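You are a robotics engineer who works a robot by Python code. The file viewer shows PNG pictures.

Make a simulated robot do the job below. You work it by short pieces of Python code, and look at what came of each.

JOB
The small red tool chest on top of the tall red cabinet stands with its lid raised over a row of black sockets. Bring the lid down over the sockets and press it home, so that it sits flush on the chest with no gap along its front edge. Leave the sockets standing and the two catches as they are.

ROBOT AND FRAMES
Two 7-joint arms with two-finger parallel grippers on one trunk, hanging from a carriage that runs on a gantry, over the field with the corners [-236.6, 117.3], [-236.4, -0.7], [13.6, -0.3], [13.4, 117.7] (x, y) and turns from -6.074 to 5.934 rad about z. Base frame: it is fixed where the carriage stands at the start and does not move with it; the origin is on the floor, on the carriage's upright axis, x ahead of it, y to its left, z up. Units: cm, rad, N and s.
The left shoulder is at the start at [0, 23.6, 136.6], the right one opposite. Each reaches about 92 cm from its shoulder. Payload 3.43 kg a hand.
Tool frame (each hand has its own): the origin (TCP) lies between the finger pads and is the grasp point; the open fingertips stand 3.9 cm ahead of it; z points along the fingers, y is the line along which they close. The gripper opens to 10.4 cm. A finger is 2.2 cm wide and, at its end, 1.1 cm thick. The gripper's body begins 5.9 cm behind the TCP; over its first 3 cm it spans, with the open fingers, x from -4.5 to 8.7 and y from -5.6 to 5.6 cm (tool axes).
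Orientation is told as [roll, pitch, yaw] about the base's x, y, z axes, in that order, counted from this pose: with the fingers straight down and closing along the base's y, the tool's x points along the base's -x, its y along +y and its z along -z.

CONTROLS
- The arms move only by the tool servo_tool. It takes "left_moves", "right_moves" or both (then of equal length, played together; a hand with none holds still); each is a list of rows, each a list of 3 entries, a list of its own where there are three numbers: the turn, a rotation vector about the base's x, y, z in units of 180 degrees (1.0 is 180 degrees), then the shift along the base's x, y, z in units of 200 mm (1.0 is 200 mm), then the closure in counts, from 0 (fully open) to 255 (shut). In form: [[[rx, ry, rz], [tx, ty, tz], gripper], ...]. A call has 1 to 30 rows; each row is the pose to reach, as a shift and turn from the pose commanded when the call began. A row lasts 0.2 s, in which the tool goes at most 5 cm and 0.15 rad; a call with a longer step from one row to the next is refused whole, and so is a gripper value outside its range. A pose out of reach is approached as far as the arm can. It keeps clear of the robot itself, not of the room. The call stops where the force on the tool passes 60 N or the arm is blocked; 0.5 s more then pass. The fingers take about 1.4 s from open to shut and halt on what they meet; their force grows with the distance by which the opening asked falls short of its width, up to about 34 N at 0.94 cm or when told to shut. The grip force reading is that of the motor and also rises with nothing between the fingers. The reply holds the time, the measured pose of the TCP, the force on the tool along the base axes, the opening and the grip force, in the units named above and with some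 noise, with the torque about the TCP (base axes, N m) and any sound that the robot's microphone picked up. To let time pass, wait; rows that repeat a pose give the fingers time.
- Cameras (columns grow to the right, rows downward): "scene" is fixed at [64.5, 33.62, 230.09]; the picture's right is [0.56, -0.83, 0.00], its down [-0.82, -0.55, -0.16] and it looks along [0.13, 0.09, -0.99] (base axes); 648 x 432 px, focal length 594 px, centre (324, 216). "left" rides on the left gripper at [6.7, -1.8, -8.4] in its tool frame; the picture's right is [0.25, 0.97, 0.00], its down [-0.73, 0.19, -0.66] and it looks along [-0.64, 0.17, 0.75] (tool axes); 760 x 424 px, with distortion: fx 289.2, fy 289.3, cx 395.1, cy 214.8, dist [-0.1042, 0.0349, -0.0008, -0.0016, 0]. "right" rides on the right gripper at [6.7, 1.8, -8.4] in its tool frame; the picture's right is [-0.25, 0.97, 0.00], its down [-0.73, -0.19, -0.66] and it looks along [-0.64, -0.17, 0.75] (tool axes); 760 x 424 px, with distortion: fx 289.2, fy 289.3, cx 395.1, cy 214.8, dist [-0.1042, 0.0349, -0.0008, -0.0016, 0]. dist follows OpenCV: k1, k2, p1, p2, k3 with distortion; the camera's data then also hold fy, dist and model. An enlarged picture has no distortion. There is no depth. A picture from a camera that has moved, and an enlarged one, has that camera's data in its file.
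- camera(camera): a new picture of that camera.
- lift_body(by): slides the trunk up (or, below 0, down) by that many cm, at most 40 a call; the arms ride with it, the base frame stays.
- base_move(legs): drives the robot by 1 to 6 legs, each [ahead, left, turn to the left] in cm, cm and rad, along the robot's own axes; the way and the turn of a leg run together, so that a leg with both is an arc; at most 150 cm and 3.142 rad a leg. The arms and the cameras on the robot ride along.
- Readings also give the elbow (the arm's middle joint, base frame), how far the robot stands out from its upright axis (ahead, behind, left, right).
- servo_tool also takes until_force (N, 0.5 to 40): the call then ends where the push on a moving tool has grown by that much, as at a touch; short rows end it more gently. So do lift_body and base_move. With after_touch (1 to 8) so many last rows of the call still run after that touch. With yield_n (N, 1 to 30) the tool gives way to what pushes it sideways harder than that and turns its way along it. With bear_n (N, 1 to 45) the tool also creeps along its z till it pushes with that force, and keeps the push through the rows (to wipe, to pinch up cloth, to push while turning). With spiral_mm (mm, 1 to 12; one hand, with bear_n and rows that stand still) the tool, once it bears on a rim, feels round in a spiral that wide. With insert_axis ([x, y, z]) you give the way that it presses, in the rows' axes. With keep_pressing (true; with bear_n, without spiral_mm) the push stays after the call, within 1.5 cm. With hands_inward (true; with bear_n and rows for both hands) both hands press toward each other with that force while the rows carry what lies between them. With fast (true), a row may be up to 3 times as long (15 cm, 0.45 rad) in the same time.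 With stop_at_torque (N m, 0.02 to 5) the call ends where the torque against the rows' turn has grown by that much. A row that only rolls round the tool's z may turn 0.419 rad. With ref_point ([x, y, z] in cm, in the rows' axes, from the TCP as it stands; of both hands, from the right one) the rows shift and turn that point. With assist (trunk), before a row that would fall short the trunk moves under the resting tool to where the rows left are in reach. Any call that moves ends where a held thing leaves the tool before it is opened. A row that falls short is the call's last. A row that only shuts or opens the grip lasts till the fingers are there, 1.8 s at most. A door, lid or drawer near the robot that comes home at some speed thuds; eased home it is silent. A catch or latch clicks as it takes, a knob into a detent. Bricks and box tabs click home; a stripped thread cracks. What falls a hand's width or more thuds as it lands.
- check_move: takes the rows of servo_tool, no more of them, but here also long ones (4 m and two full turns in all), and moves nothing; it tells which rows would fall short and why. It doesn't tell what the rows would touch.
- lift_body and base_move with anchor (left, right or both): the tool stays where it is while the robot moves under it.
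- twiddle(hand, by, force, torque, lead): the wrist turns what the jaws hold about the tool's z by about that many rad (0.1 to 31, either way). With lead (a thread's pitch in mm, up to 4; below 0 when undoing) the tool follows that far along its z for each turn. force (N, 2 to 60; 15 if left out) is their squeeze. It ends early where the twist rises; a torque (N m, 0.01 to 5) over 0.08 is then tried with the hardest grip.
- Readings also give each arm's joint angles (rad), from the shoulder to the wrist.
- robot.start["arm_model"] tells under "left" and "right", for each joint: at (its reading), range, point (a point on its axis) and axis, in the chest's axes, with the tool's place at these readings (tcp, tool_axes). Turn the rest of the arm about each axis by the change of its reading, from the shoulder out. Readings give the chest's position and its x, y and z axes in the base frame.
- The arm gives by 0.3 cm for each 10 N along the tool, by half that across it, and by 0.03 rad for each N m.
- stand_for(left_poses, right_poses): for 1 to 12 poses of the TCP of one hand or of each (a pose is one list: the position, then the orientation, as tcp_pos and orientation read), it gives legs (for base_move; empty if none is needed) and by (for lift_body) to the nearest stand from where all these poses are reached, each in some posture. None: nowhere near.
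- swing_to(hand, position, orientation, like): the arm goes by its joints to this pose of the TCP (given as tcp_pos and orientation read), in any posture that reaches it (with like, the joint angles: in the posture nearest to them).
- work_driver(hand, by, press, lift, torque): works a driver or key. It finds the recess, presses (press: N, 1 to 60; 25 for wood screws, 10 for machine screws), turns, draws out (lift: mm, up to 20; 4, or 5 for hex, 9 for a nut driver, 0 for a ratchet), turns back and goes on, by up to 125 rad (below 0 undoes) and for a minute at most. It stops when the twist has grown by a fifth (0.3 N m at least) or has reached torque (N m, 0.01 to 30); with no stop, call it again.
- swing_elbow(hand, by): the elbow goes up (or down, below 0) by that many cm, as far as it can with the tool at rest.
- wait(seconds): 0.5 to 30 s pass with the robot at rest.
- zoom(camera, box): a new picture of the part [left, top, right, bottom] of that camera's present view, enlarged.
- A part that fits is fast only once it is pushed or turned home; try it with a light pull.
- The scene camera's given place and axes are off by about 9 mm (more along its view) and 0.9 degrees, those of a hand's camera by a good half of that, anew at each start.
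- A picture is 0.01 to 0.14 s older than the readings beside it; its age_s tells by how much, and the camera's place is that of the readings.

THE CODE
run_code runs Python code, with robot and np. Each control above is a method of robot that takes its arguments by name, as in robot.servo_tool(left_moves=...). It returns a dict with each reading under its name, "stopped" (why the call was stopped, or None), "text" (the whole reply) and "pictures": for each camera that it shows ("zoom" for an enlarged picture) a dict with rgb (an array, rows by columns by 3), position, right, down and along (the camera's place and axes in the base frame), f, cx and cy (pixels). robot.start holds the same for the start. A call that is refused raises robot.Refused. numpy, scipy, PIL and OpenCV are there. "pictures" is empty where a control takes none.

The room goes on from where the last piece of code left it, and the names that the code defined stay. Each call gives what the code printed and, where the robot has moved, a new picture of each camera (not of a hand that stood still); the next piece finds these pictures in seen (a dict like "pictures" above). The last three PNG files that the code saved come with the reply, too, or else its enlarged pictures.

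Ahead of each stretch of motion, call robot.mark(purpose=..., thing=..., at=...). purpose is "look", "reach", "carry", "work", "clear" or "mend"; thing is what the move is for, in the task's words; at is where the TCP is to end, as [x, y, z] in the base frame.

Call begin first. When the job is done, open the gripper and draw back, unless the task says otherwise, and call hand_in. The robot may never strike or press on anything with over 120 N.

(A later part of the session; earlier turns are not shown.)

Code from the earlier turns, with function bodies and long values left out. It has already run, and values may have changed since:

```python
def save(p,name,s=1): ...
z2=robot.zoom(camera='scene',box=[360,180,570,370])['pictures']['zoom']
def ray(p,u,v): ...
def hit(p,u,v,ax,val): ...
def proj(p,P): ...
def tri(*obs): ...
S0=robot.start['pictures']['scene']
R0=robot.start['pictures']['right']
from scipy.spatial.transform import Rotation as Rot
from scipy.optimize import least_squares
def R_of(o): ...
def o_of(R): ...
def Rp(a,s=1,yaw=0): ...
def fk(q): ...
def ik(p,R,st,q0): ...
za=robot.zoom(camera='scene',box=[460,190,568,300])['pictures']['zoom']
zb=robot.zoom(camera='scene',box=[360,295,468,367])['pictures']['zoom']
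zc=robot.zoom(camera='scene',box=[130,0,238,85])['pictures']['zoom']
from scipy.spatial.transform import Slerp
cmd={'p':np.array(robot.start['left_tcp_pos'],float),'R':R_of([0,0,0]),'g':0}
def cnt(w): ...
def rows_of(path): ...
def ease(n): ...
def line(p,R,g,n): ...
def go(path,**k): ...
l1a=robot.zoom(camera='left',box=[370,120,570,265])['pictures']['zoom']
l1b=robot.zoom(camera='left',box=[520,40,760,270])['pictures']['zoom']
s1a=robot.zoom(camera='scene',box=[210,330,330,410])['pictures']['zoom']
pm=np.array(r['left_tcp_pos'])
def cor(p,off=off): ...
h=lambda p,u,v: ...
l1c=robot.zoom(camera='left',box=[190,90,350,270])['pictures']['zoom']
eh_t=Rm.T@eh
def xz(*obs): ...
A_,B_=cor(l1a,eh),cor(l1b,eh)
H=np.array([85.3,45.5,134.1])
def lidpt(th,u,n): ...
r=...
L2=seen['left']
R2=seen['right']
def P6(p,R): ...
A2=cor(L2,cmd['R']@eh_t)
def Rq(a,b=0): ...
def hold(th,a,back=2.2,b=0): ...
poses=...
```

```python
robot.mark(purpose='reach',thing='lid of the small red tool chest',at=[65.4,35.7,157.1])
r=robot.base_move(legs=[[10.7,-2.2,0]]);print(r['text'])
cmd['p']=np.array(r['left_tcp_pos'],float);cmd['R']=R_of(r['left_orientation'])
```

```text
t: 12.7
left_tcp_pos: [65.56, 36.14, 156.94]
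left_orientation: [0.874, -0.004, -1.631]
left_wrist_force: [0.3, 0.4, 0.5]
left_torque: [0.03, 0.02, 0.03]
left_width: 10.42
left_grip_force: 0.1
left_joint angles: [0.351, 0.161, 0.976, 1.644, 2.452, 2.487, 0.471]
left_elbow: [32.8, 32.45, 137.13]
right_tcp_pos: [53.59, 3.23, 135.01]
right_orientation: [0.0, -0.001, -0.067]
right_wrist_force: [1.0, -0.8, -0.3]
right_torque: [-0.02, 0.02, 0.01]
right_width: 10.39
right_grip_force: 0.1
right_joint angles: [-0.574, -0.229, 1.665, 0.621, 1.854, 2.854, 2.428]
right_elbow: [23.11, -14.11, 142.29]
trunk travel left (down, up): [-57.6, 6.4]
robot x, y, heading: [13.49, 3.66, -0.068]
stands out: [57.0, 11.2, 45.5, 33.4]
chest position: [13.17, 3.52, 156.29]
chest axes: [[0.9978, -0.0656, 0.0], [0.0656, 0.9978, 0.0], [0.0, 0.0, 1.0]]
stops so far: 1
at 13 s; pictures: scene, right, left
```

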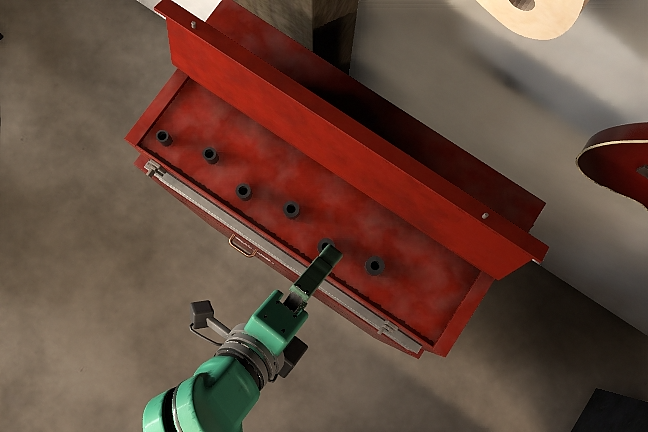

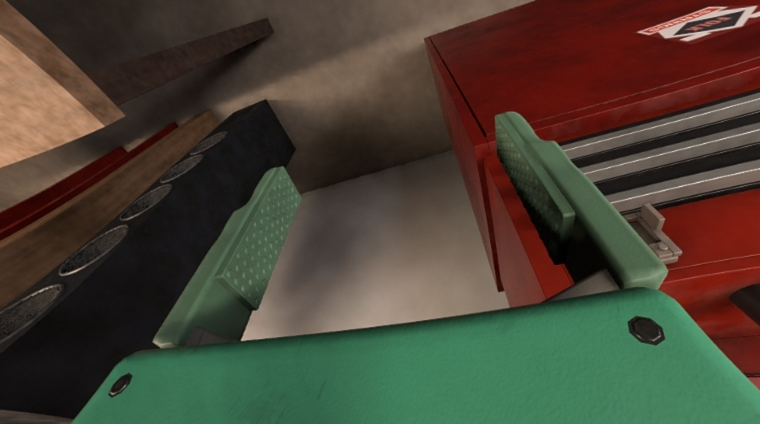

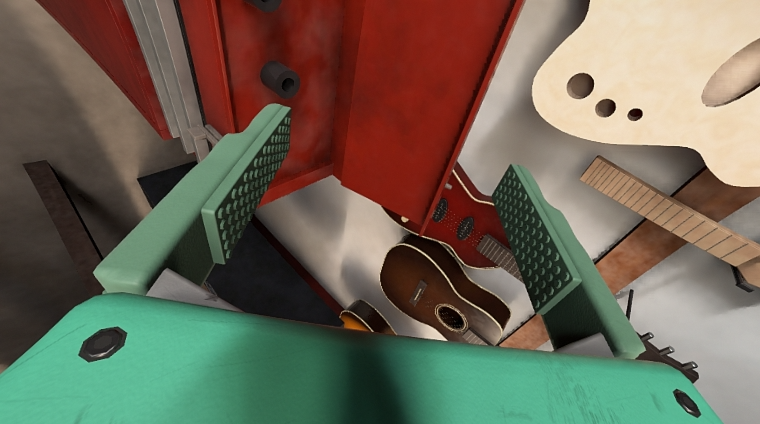

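```python
L3=seen['left'];A3=cor(L3,cmd['R']@eh_t)
print('lipA',tri((A3,421,234),h(A2,901,437),h(cor(za),866,565)),'pin',tri((A3,451,187),h(A_,1508,686),h(cor(za),432,193)))
H[:]=[85.45,43.5,134.1]
pg,Rg=hold(106,66,2.3,12)
def bez(P,s):
    P=[np.array(p,float) for p in P]
    while len(P)>1: P=[a+(b-a)*s for a,b in zip(P,P[1:])]
    return P[0]
sl=Slerp([0,1],Rot.from_matrix([cmd['R'],Rg]))
path=[];W=[]
for s in ease(13):
    w=10.4-4.4*min(1,s/0.9)
    path.append((bez([cmd['p'],[77,40,158],pg-7*Rg[:,2],pg],s),sl(min(1,s/0.92)).as_matrix(),cnt(w)));W.append(w)
for (p,R,g),w in zip(path,W):
    print(p,'upper tip',(p+R@[0,w/2,4.9])[[0,2]],'lower tip',(p+R@[0,-w/2,4.9])[[0,2]])
print(robot.check_move(left_moves=rows_of(path))['text'])
```

```text
lipA (array([ 87.33,  12.15, 149.95]), [0.43, 0.23, 0.62]) pin (array([ 88.3 ,  21.66, 150.72]), [0.4, 0.07, 0.37])
[ 66.84  36.57 157.05] upper tip [ 73.88 157.69] lower tip [ 67.19 149.99]
[ 68.72  37.18 157.2 ] upper tip [ 75.69 157.54] lower tip [ 68.97 150.23]
[ 71.01  37.91 157.34] upper tip [ 77.86 157.3 ] lower tip [ 71.13 150.49]
[ 73.52  38.68 157.42] upper tip [ 80.21 156.94] lower tip [ 73.5  150.72]
[ 76.08  39.44 157.37] upper tip [ 82.56 156.43] lower tip [ 75.92 150.83]
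[ 78.53  40.15 157.14] upper tip [ 84.76 155.75] lower tip [ 78.24 150.78]
[ 80.77  40.8  156.71] upper tip [ 86.71 154.87] lower tip [ 80.36 150.52]
[ 82.7   41.36 156.04] upper tip [ 88.33 153.8 ] lower tip [ 82.18 150.02]
[ 84.28  41.85 155.17] upper tip [ 89.59 152.57] lower tip [ 83.67 149.31]
[ 85.51  42.27 154.16] upper tip [ 90.5  151.26] lower tip [ 84.83 148.44]
[ 86.39  42.6  153.11] upper tip [ 91.11 149.98] lower tip [ 85.65 147.5 ]
[ 86.98  42.86 152.17] upper tip [ 91.67 149.01] lower tip [ 86.19 146.57]
[ 87.32  43.02 151.48] upper tip [ 92.01 148.32] lower tip [ 86.53 145.88]
every row is in reach
at 13 s; pictures: scene
```

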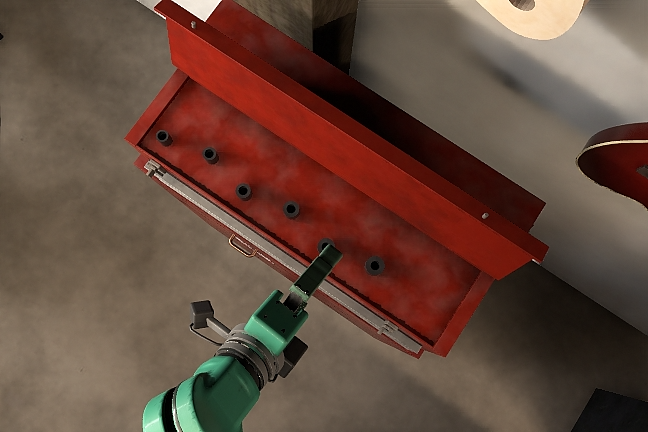

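```python
robot.mark(purpose='reach',thing='lid of the small red tool chest',at=pg.round(1).tolist())
r=go(path)
```

```text
t: 15.7
left_tcp_pos: [87.28, 42.96, 151.56]
left_orientation: [0.429, 0.188, -1.486]
left_wrist_force: [-0.9, 0.7, -0.6]
left_torque: [-0.03, -0.02, 0.03]
left_width: 6.02
left_grip_force: 0.0
left_joint angles: [0.244, 1.173, 0.382, 0.586, 2.3, 2.089, 0.679]
left_elbow: [45.55, 32.68, 153.34]
right_tcp_pos: [53.64, 3.22, 135.01]
right_orientation: [0.0, -0.001, -0.067]
right_wrist_force: [0.2, 0.1, 0.3]
right_torque: [0.0, 0.01, 0.0]
right_width: 10.39
right_grip_force: 0.1
right_joint angles: [-0.574, -0.229, 1.665, 0.623, 1.854, 2.852, 2.428]
right_elbow: [22.88, -13.96, 142.13]
left joints allow a turn about the tool's z of: [3.84, -2.269]
trunk travel left (down, up): [-57.6, 6.4]
robot x, y, heading: [13.54, 3.65, -0.068]
stands out: [76.3, 11.2, 51.2, 33.4]
chest position: [13.22, 3.51, 156.29]
chest axes: [[0.9978, -0.0656, 0.0], [0.0656, 0.9978, 0.0], [0.0, 0.0, 1.0]]
stops so far: 1
at 16 s; pictures: scene, left
```

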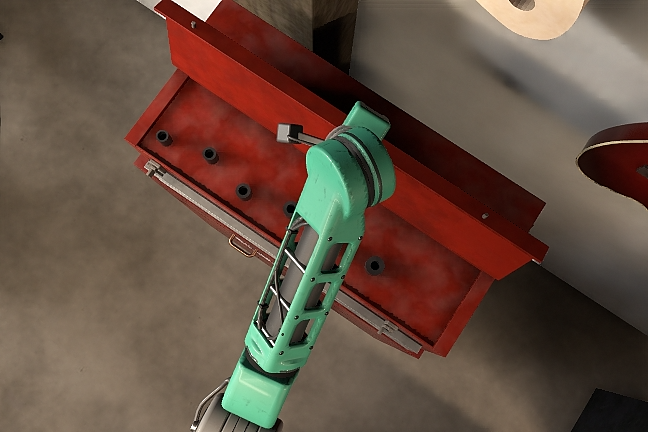

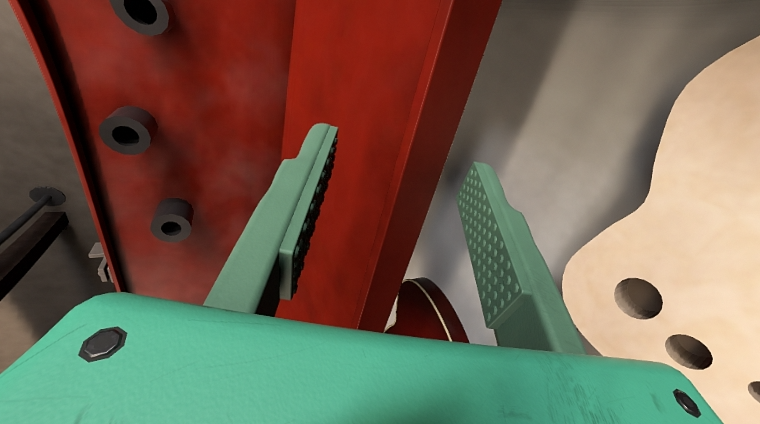

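```python
def meas(r): return np.array(r['left_tcp_pos'],float),R_of(r['left_orientation'])
pm,Rm=meas(r)
l4=robot.zoom(camera='left',box=[270,100,560,340])['pictures']['zoom'];save(l4,'a.png',2)
L4=seen['left'];A4=cor(L4,Rm@eh_t)
def toolhit(p,u,v,ax,val):
    o,d=ray(p,u,v);o=Rm.T@(o-pm);d=Rm.T@d;return o+d*(val-o[ax])/d[ax]
print('upper tip',toolhit(A4,474,162,0,1.1),toolhit(A4,457,195,0,-1.1),'lower',toolhit(A4,338,127,0,1.1),'pad rear',toolhit(A4,521,293,0,1.1))
A=xz((A4,420,146),h(B_,1032,512));print('A',A, xz((A4,385,250),h(B_,1032,512)))
print('B',hit(A4,441,173,2,149.3),hit(A4,405,275,2,149.3))
for P in (np.array([A[0],43.5,A[1]]),hit(A4,441,173,2,149.3)): print('in tool',Rm.T@(P-pm))
```

```text
upper tip [1.1  3.11 2.91] [-1.1   3.27  3.31] lower [ 1.1  -3.01  3.11] pad rear [ 1.1   3.   -3.95]
A [ 88.16 150.33] [ 87.97 150.29]
B [ 90.55  43.52 149.3 ] [ 90.54  36.97 149.3 ]
in tool [0.23 0.3  1.56]
in tool [-0.15  2.06  3.44]
at 16 s; pictures: a.png
```

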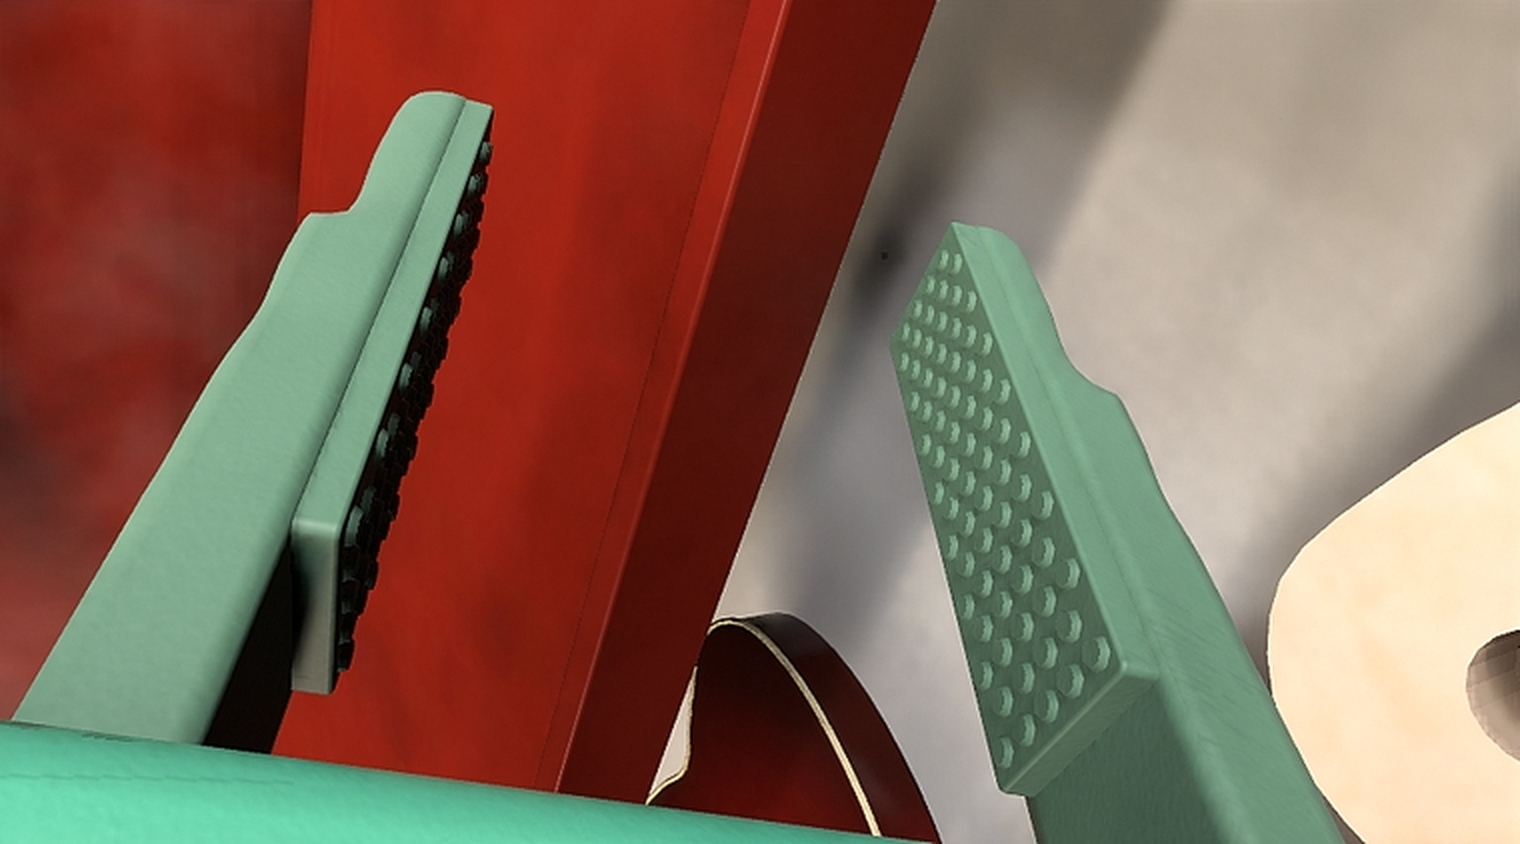

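```python
l4b=robot.zoom(camera='left',box=[0,0,320,310])['pictures']['zoom'];save(l4b,'a.png',2)
R3=robot.camera(camera='right')['pictures']['right']
r3=robot.zoom(camera='right',box=[600,150,760,380])['pictures']['zoom'];save(r3,'b.png',2)
save(L3,'c.png',2)
```

```text
at 16 s; pictures: a.png, b.png, c.png
```

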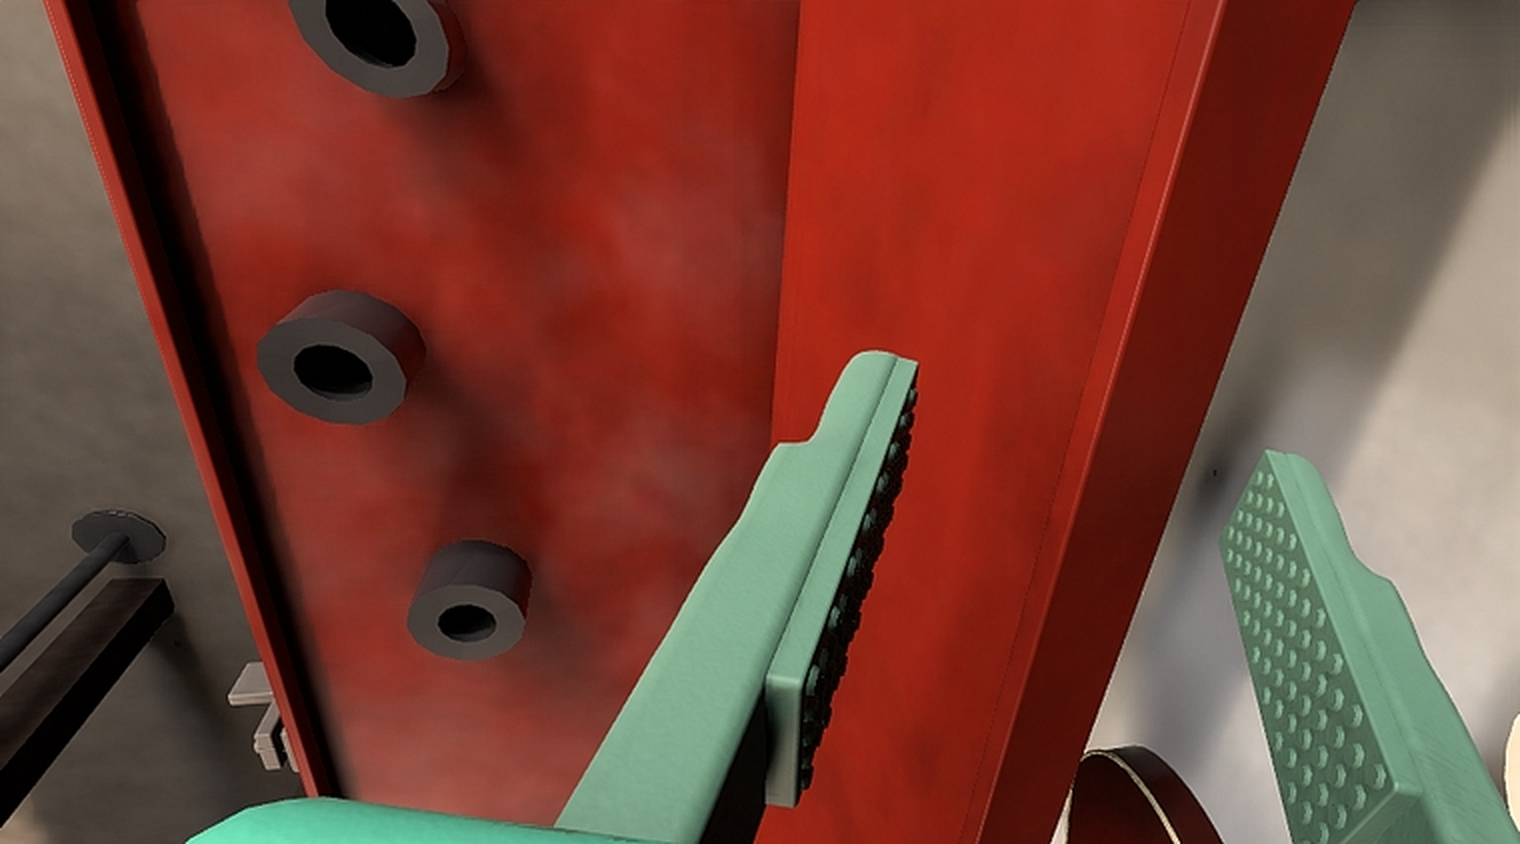

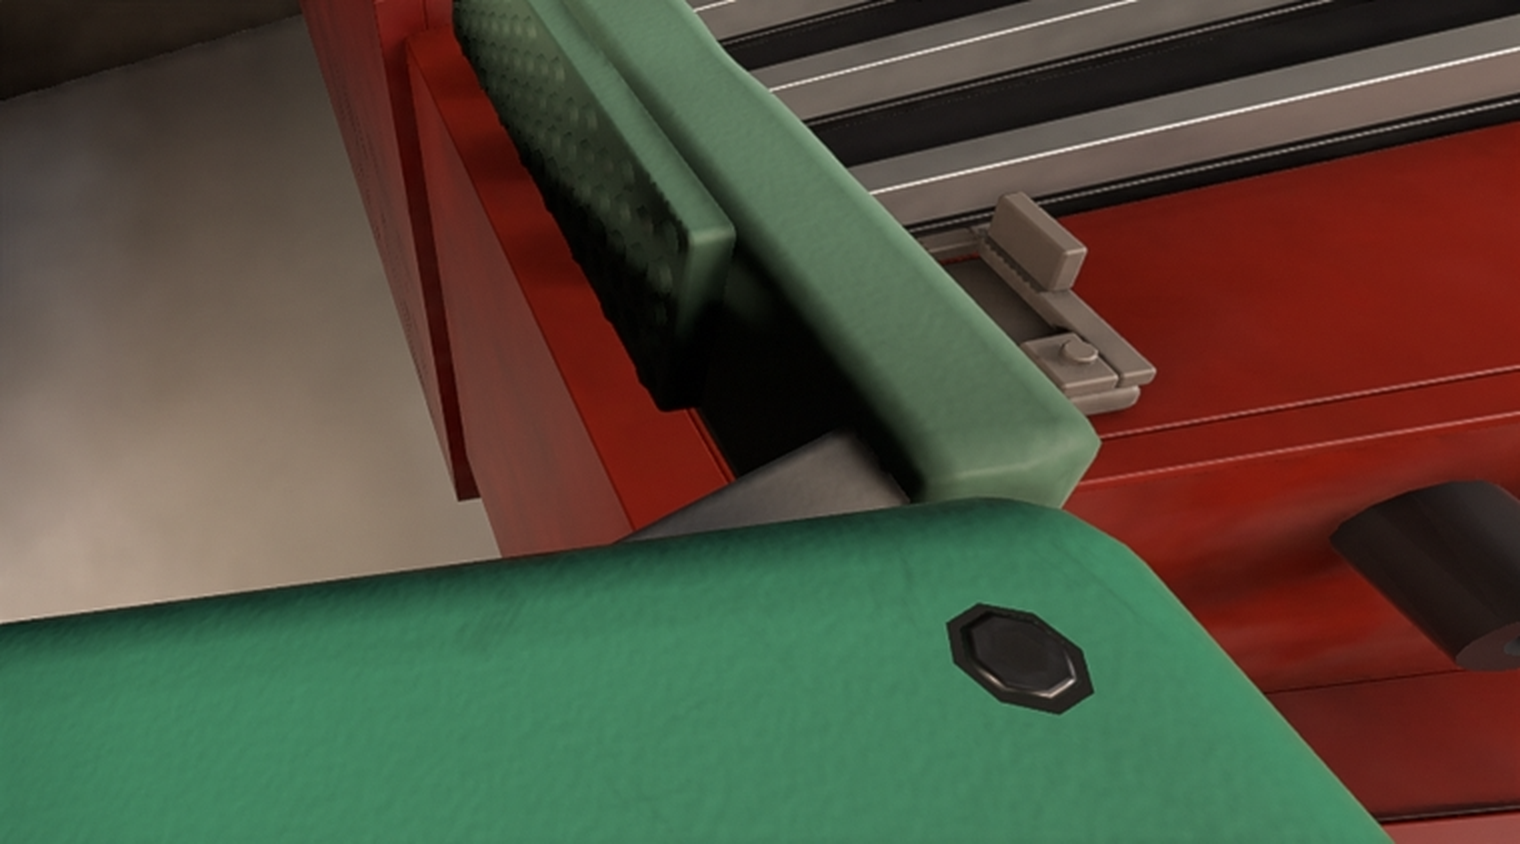

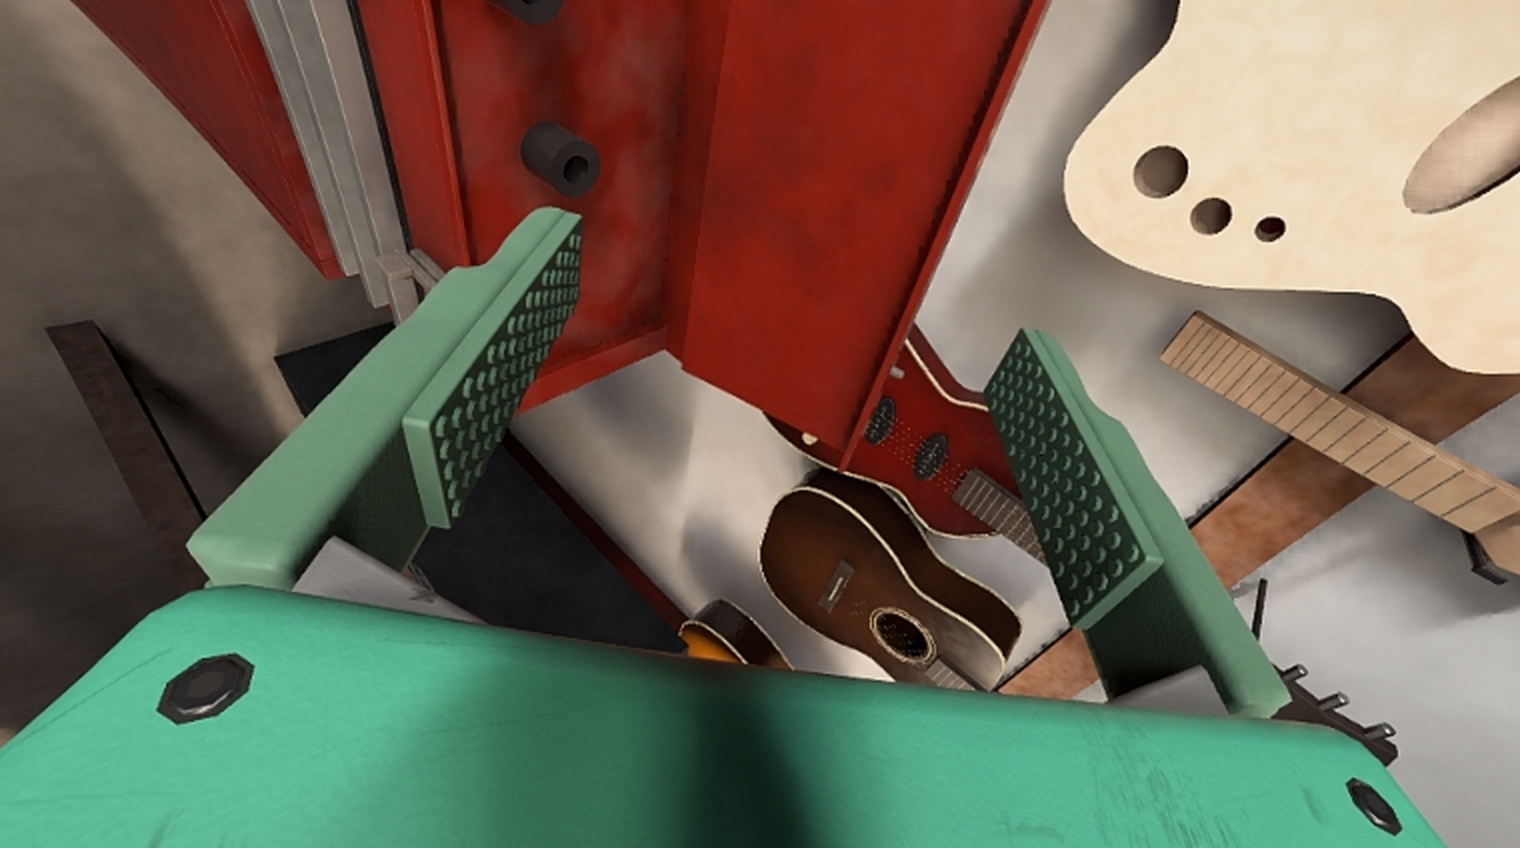

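```python
def adj(p,c):
    M=np.column_stack([p['right'],p['down'],p['along']]);q=dict(p)
    return q,M
# tool poses of the left views
TP={'1':(np.array([49.93,35.91,136.96]),R_of([0.875,-0.003,-1.568])),'2':(np.array([54.9,38.83,157.1]),R_of([0.874,-0.004,-1.633])),'3':(np.array([65.56,36.14,156.94]),R_of([0.874,-0.004,-1.631])),'4':(pm,Rm)}
def rr(view,p,u,v): return (view,)+ray(p,u/2,v/2)
PT={'rim':[rr('1',l1a,412,786),rr('s',zb,1026,751),rr('2',L2,615,395)],
 'rimin':[rr('1',l1a,438,723),rr('s',zb,876,649)],
 'rear':[rr('1',l1a,753,617),rr('s',za,526,710),rr('2',L2,761,353),rr('3',L3,682,370)],
 'pin':[rr('1',l1a,1508,686),rr('s',za,432,193),rr('3',L3,903,375)],
 'A':[rr('s',za,866,565),rr('2',L2,903,437),rr('3',L3,846,471)],
 's6':[rr('1',l1a,895,180),rr('s',z2,238,388),rr('2',L2,710,188),rr('3',L3,576,170),rr('4',l4b,467,623)],
 's5':[rr('1',l1b,570,166),rr('s',z2,18,304),rr('2',L2,703,56),rr('4',l4b,333,371)],
 'pull':[rr('1',l1a,172,559),rr('s',zb,685,703)],
 'B':[rr('s',za,924,447)]}
LN={'A':[rr('1',l1b,1032,512),rr('1',l1b,1520,58),rr('4',l4b,1222,0),rr('4',l4b,978,840),rr('s',zc,341,77)],
 'B':[rr('4',l4b,1355,0),rr('4',l4b,1083,760),rr('s',zc,522,0)],
 'rim':[rr('4',l4b,47,0),rr('4',l4b,305,795),rr('s',S0,249,276),rr('1',l1b,518,0)],
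 'rear':[rr('4',l4b,800,0),rr('4',l4b,772,450),rr('s',zc,526,651)]}
names=list(PT)
P0={'rim':[70,12,131],'rimin':[70,14.5,131],'rear':[85,12,134],'pin':[88,21,150],'A':[87,12,150],'s6':[76,30,133],'s5':[74,38,133],'pull':[68,15,123],'B':[89.6,12,149.3]}
def cray(x,view,o,d):
    if view=='s': return o+x[0:3],Rot.from_rotvec(x[3:6]).apply(d)
    R=TP[view][1];k=int(view)-1;e=x[13+6*k:19+6*k]
    return o+R@x[6:9]+e[:3],Rot.from_rotvec(R@x[9:12]+e[3:]).apply(d)
p1,R1=TP['1']
FIX=[(rr('1',l1a,979,263),p1+R1@[1.1,5.2,3.9],.1),(rr('1',l1a,863,453),p1+R1@[-1.1,5.2,3.9],.1),(rr('1',l1c,869,99),p1+R1@[1.1,-5.2,3.9],.1),(rr('s',s1a,683,168),p1+R1@[0,5.9,3.8],.2)]
def res(x):
    out=list(x[0:3]/0.9)+list(x[3:6]/0.012)+list(x[6:9]/0.4)+list(x[9:12]/0.007)+list((x[13:37].reshape(4,6)/[.05,.05,.05,.002,.002,.002]).ravel())
    P=dict(zip(names,x[37:].reshape(-1,3)));ey=np.array([np.sin(x[12]),np.cos(x[12]),0])
    for k in names:
        for ob in PT[k]:
            o,d=cray(x,*ob);out+=list(np.cross(P[k]-o,d)/0.08)
    for k in LN:
        for ob in LN[k]:
            o,d=cray(x,*ob);n=np.cross(d,ey);n/=np.linalg.norm(n);out.append((P[k]-o)@n/0.06)
    for ob,Q,s in FIX:
        o,d=cray(x,*ob);out+=list(np.cross(Q-o,d)/s)
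    out.append((P['B']-P['A'])@ey/0.03)
    u=P['B']-P['rear']-[0.3,0,0];out.append((P['B']-P['A'])@u/np.linalg.norm(u)/0.1)
    return np.array(out)
sol=least_squares(res,np.r_[np.zeros(37),np.array([P0[k] for k in names],float).ravel()]);X=sol.x
print('rms',np.sqrt(np.mean(sol.fun**2)),'max',abs(sol.fun).max());print('scene',X[:3],np.degrees(X[3:6]),'hand',X[6:9],np.degrees(X[9:12]),'yaw',np.degrees(X[12]));print(X[13:37].reshape(4,6)*[1,1,1,57,57,57])
G=dict(zip(names,X[37:].reshape(-1,3)));ey=np.array([np.sin(X[12]),np.cos(X[12]),0])
for k in names: 
    Q=G[k]+ey*(43.5-G[k][1]);print(k,G[k],'at y43.5',Q,'tool',Rm.T@(Q-pm))
for uv,xx in (((1268,450),1.1),((1219,542),-1.1),((918,362),1.1)):
    o,d=cray(X,*rr('4',l4b,*uv));o=Rm.T@(o-pm);d=Rm.T@d;print('tip',o+d*(xx-o[0])/d[0])
```

```text
rms 0.4341900390216395 max 1.3904755731554452
scene [ 0.96 -0.6   1.16] [-0.26 -0.09  0.49] hand [-0.1  -0.36  0.07] [ 0.26 -0.1  -0.22] yaw -0.1582301949498814
[[ 0.02  0.02 -0.01 -0.    0.    0.07]
 [-0.   -0.01  0.01 -0.02 -0.02 -0.08]
 [-0.02 -0.   -0.    0.02  0.   -0.06]
 [-0.01 -0.01 -0.01  0.02  0.03  0.08]]
rim [ 70.62  11.69 130.86] at y43.5 [ 70.53  43.5  130.86] tool [ -1.95 -23.75  11.91]
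rimin [ 70.61  14.12 130.83] at y43.5 [ 70.53  43.5  130.83] tool [ -1.95 -23.76  11.93]
rear [ 85.75  11.74 133.78] at y43.5 [ 85.66  43.5  133.78] tool [-2.66 -8.74 15.34]
pin [ 88.99  21.51 150.57] at y43.5 [ 88.93  43.5  150.57] tool [0.21 1.1  1.66]
A [ 87.89  11.82 149.98] at y43.5 [ 87.81  43.5  149.98] tool [ 0.19 -0.17  1.74]
s6 [ 76.48  29.73 132.94] at y43.5 [ 76.45  43.5  132.94] tool [ -2.05 -17.5   12.41]
s5 [ 74.47  38.16 132.91] at y43.5 [ 74.46  43.5  132.91] tool [ -1.89 -19.32  11.64]
pull [ 68.75  14.55 122.91] at y43.5 [ 68.67  43.5  122.91] tool [ -3.28 -28.69  18.26]
B [ 90.49  11.82 149.3 ] at y43.5 [ 90.4  43.5 149.3] tool [-0.15  1.93  3.38]
tip [1.1  2.98 2.91]
tip [-1.1   3.01  3.05]
tip [ 1.1  -3.13  2.94]
at 16 s; pictures: none, as the robot has not moved
```

```python
H[:]=[86.4,43.5,133.7];TH0=104.7
def lidco(P,th):
    t=np.radians(th);d=np.array(P)-H;return np.array([d@[-np.cos(t),0,np.sin(t)],d@[np.sin(t),0,np.cos(t)]])
uA=lidco([87.81,43.5,149.98],TH0);uB=lidco([90.4,43.5,149.3],TH0);uC=(uA+uB)/2-[0.3,0];print(uA,uB,uC)
def hold(th,a,back=0.3,b=12):
    R=Rq(a,b);return lidpt(th,*uC)-back*R[:,2],R
pg,Rg=hold(TH0,66)
grip=[(cmd['p']+(pg-cmd['p'])*s,Rg,cnt(w)) for s,w in ((0.35,5.4),(0.75,4.4),(0.95,3.4),(1,2.7))]
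arc=[hold(TH0+(30-TH0)*s,66+(32-66)*s**1.3)+(cnt(2.7),) for s in ease(20)]
print(robot.check_move(left_moves=rows_of(grip+arc))['text'])
q=np.array(r['left_joint angles']);st=[13.22,3.51,-0.0656,19.7]
for p,R,g in grip[-1:]+arc[1::3]:
    q,e,P=ik(p,R,st,q);print(p,q,round(e,2))
```

```text
[16.1  -2.77] [16.1  -0.09] [15.8  -1.43]
every row is in reach
[ 88.91  43.44 149.62] [0.25 1.26 0.27 0.53 2.36 1.97 0.75] 0.0
[ 87.82  43.44 149.76] [0.25 1.16 0.35 0.6  2.33 2.03 0.71] 0.0
[ 84.99  43.44 149.78] [0.26 0.93 0.5  0.8  2.29 2.12 0.65] 0.0
[ 81.33  43.44 149.04] [0.28 0.68 0.61 1.05 2.3  2.16 0.63] 0.0
[ 77.63  43.44 147.27] [0.3  0.44 0.65 1.32 2.38 2.09 0.67] 0.0
[ 74.61  43.44 144.75] [0.33 0.23 0.63 1.57 2.51 1.92 0.77] 0.0
[ 72.66  43.44 142.21] [0.35 0.08 0.57 1.73 2.64 1.72 0.88] 0.0
[ 71.75  43.44 140.52] [ 0.36 -0.    0.53  1.81  2.72  1.57  0.94] 0.0
at 16 s; pictures: scene
```

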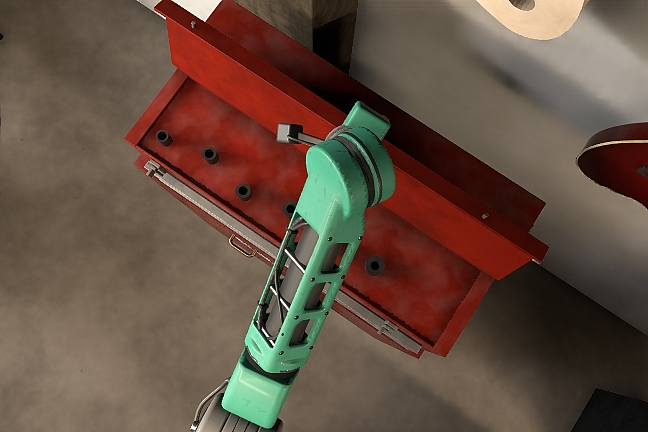

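```python
robot.mark(purpose='reach',thing='lid of the small red tool chest',at=pg.round(1).tolist())
r=go(grip);pm,Rm=meas(r)
l5=robot.zoom(camera='left',box=[290,110,510,310])['pictures']['zoom'];save(l5,'a.png',2)
```

```text
t: 16.9
left_tcp_pos: [88.85, 43.36, 149.78]
left_orientation: [0.424, 0.192, -1.488]
left_wrist_force: [0.2, -0.8, 0.2]
left_torque: [-0.03, 0.01, 0.0]
left_width: 2.7
left_grip_force: 0.1
left_joint angles: [0.244, 1.26, 0.276, 0.525, 2.356, 1.979, 0.749]
left_elbow: [46.23, 32.5, 154.38]
right_tcp_pos: [53.64, 3.22, 135.0]
right_orientation: [0.0, -0.001, -0.067]
right_wrist_force: [0.8, 0.1, 0.2]
right_torque: [-0.03, -0.02, 0.01]
right_width: 10.39
right_grip_force: 0.1
right_joint angles: [-0.574, -0.229, 1.665, 0.623, 1.854, 2.852, 2.428]
right_elbow: [23.22, -13.64, 142.08]
left joints allow a turn about the tool's z of: [3.84, -2.269]
trunk travel left (down, up): [-57.6, 6.4]
robot x, y, heading: [13.54, 3.65, -0.068]
stands out: [76.2, 11.2, 51.6, 33.4]
chest position: [13.22, 3.51, 156.29]
chest axes: [[0.9978, -0.0656, 0.0], [0.0656, 0.9978, 0.0], [0.0, 0.0, 1.0]]
stops so far: 1
at 17 s; pictures: scene, left, a.png
```

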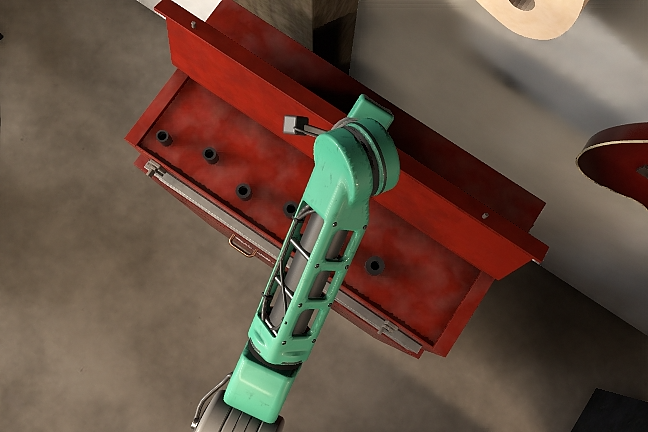

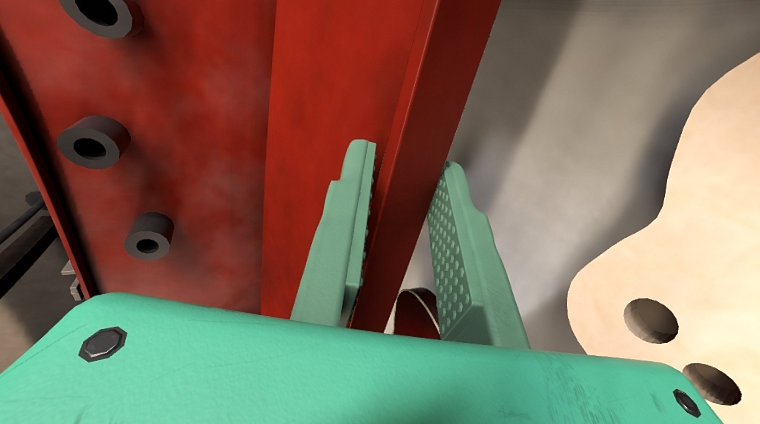

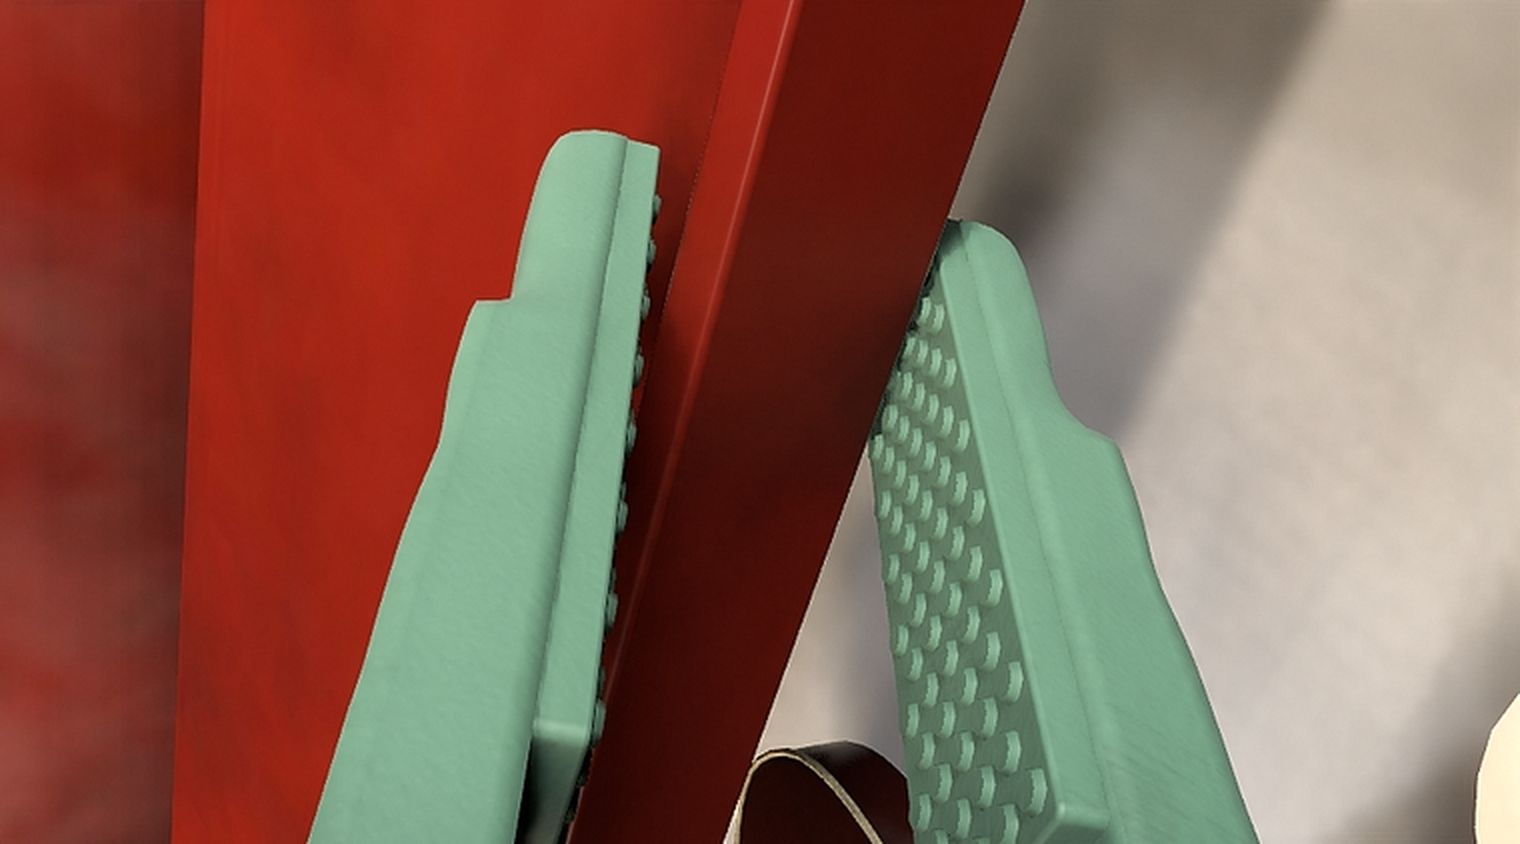

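```python
def hray(p,u,v,R=None):
    R=Rm if R is None else R
    o,d=ray(p,u,v);return o+R@X[6:9],Rot.from_rotvec(R@X[9:12]).apply(d)
def thit(p,u,v,ax,val):
    o,d=hray(p,u,v);o=Rm.T@(o-pm);d=Rm.T@d;return o+d*(val-o[ax])/d[ax]
print('lower tip',thit(l5,659/2,148/2,0,1.1))
robot.mark(purpose='work',thing='lid of the small red tool chest',at=arc[-1][0].round(1).tolist())
r=go(arc);pm,Rm=meas(r)
l6=robot.zoom(camera='left',box=[220,20,560,330])['pictures']['zoom'];save(l6,'a.png',2)
s6=robot.zoom(camera='scene',box=[380,210,560,370])['pictures']['zoom'];save(s6,'b.png',2)
```

```text
lower tip [ 1.1  -1.21  2.28]
t: 21.2
left_tcp_pos: [71.7, 43.25, 140.56]
left_orientation: [1.026, 0.111, -1.389]
left_wrist_force: [-1.1, -0.5, -0.8]
left_torque: [0.0, -0.24, 0.01]
left_width: 2.92
left_grip_force: 8.2
left_joint angles: [0.36, -0.028, 0.569, 1.799, 2.723, 1.56, 0.948]
left_elbow: [25.67, 30.34, 128.41]
right_tcp_pos: [53.58, 3.2, 134.98]
right_orientation: [0.0, 0.001, -0.067]
right_wrist_force: [0.1, -0.1, 0.5]
right_torque: [0.01, 0.0, -0.02]
right_width: 10.39
right_grip_force: 0.1
right_joint angles: [-0.574, -0.229, 1.667, 0.621, 1.854, 2.854, 2.426]
right_elbow: [23.13, -13.76, 142.02]
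left joints allow a turn about the tool's z of: [3.84, -2.094]
trunk travel left (down, up): [-57.6, 6.4]
robot x, y, heading: [13.54, 3.65, -0.068]
stands out: [59.3, 11.2, 50.1, 33.4]
chest position: [13.18, 3.49, 156.29]
chest axes: [[0.9978, -0.0656, -0.0006], [0.0656, 0.9978, -0.0003], [0.0006, 0.0002, 1.0]]
stops so far: 1
at 21 s; pictures: scene, left, a.png, b.png
```

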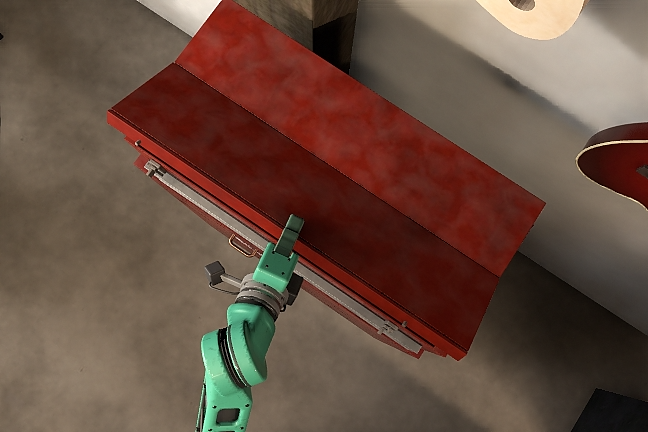

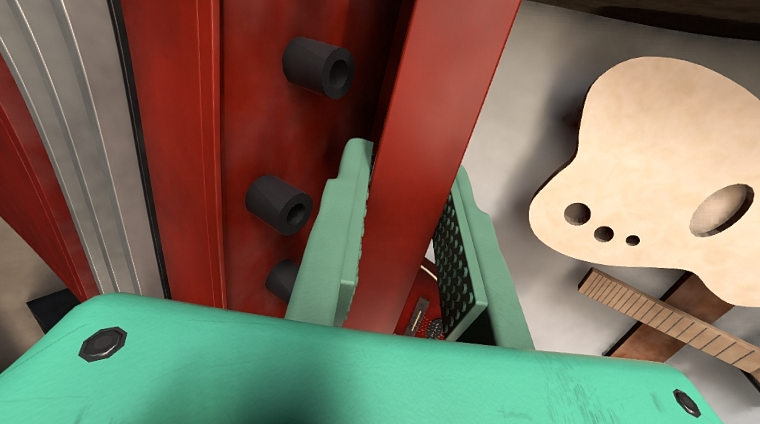

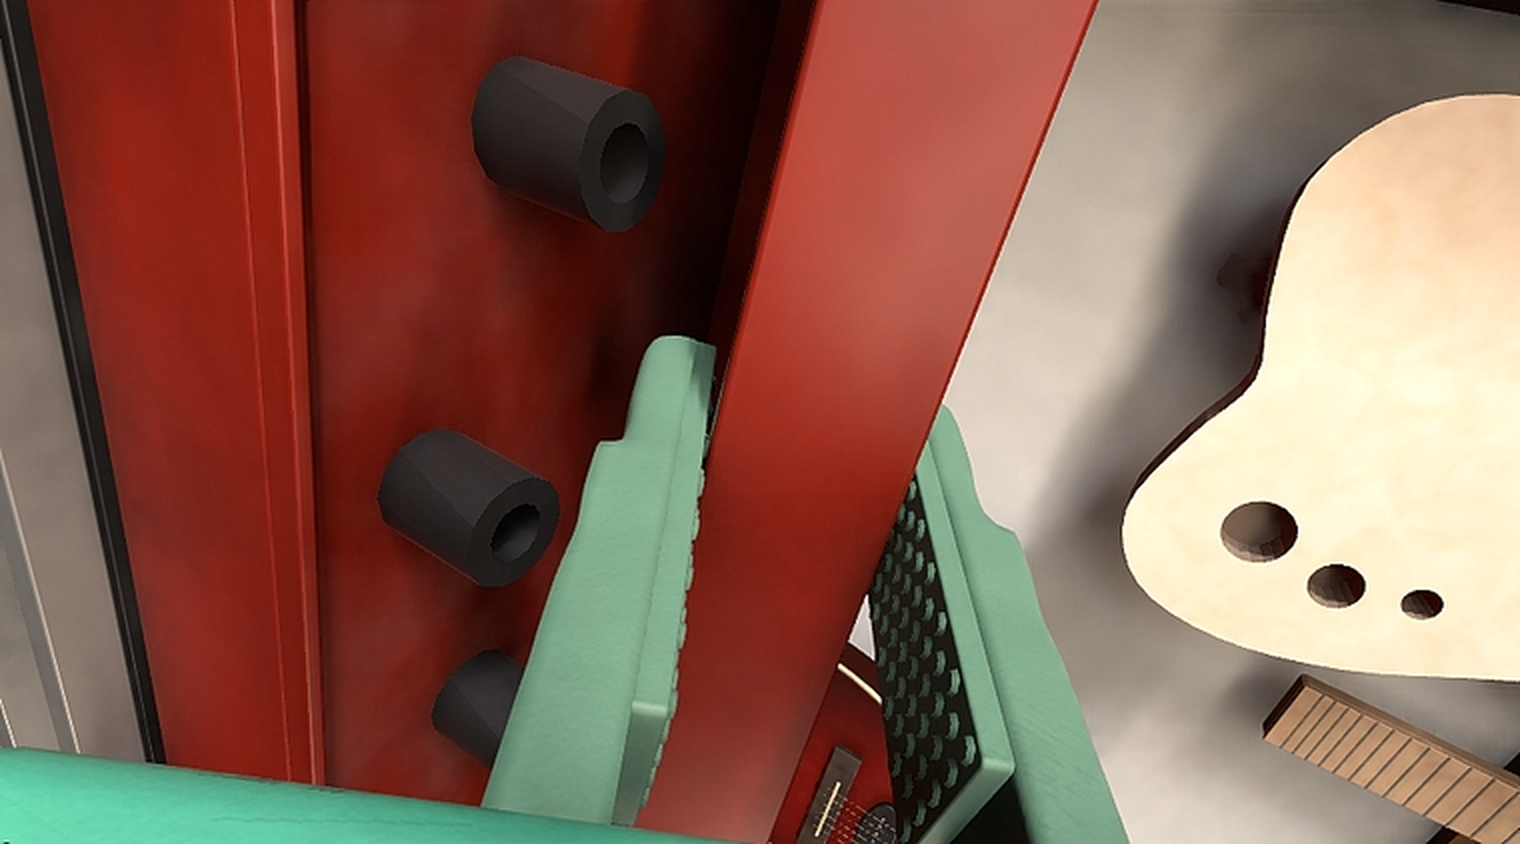

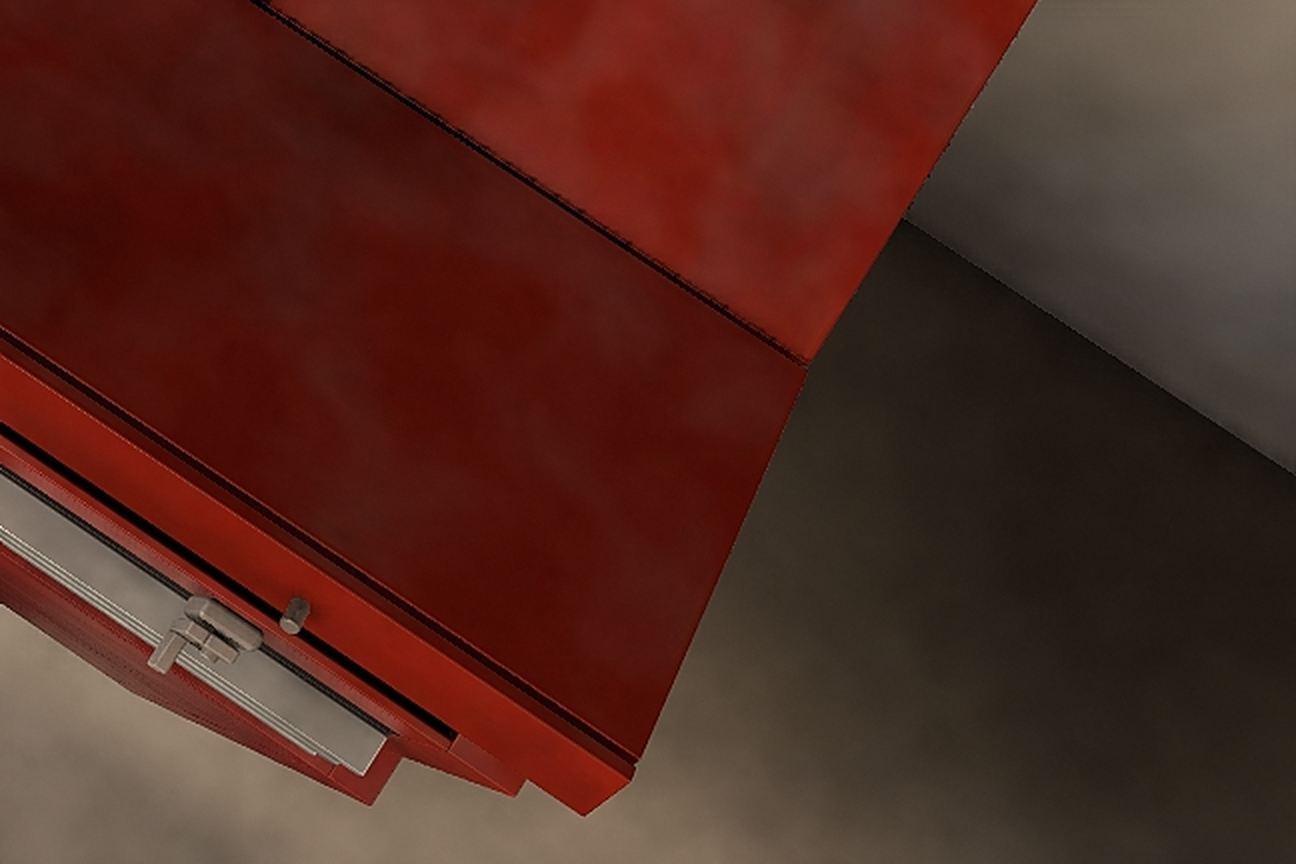

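```python
def sray(p,u,v): return cray(X,'s',*ray(p,u,v))
def xz2(*rs):
    A=[];b=[]
    for o,d in rs:
        n=np.cross(d,ey);n/=np.linalg.norm(n);A.append(n[[0,2]]);b.append(n@o-n[1]*43.5)
    return np.linalg.lstsq(np.array(A),np.array(b),rcond=None)[0]
A30=xz2(hray(l6,818/2,0),hray(l6,714/2,440/2),sray(s6,584/2,816/2))
B30=xz2(hray(l6,1097/2,0),hray(l6,893/2,520/2),sray(s6,633/2,779/2))
rim=xz2(hray(l6,274/2,0),hray(l6,311/2,780/2),sray(zb,1026/2,751/2))
print('A',A30,'pred',lidpt(30,*uA),'B',B30,'pred',lidpt(30,*uB),'rim',rim)
for nm,uv in (('A',(584,816)),('B',(633,779)),('hinge',(807,368))):
    o,d=sray(s6,uv[0]/2,uv[1]/2);print(nm,o+d*(11.76-o[1])/d[1])
for P in (A30,B30): print(Rm.T@(np.array([P[0],43.5,P[1]])-pm))
for uv in ((716,348),(698,342),(668,336),(650,345),(638,380),(624,440),(598,443),(580,520),(560,570),(484,803)): print(uv,thit(l6,uv[0]/2,uv[1]/2,0,1.1))
print([robot.camera(camera='left').get('left_wrist_force') for i in range(3)])
```

```text
A [ 70.73 139.44] pred [ 71.07  43.5  139.36] B [ 72.18 141.76] pred [ 72.41  43.5  141.67] rim [ 70.53 130.88]
A [ 70.79  11.76 139.95]
B [ 72.22  11.76 142.41]
hinge [ 86.23  11.76 133.46]
[ 0.29 -1.47 -0.17]
[ 0.29  1.28 -0.17]
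(716, 348) [ 1.1  -1.6   2.56]
(698, 342) [ 1.1  -1.89  2.61]
(668, 336) [ 1.1  -2.36  2.57]
(650, 345) [ 1.1  -2.59  2.15]
(638, 380) [ 1.1  -2.62  1.08]
(624, 440) [ 1.1  -2.58 -0.4 ]
(598, 443) [ 1.1  -2.88 -0.57]
(580, 520) [ 1.1  -2.81 -2.02]
(560, 570) [ 1.1  -2.85 -2.81]
(484, 803) [ 1.1  -2.86 -5.31]
[None, None, None]
at 21 s; pictures: none, as the robot has not moved
```

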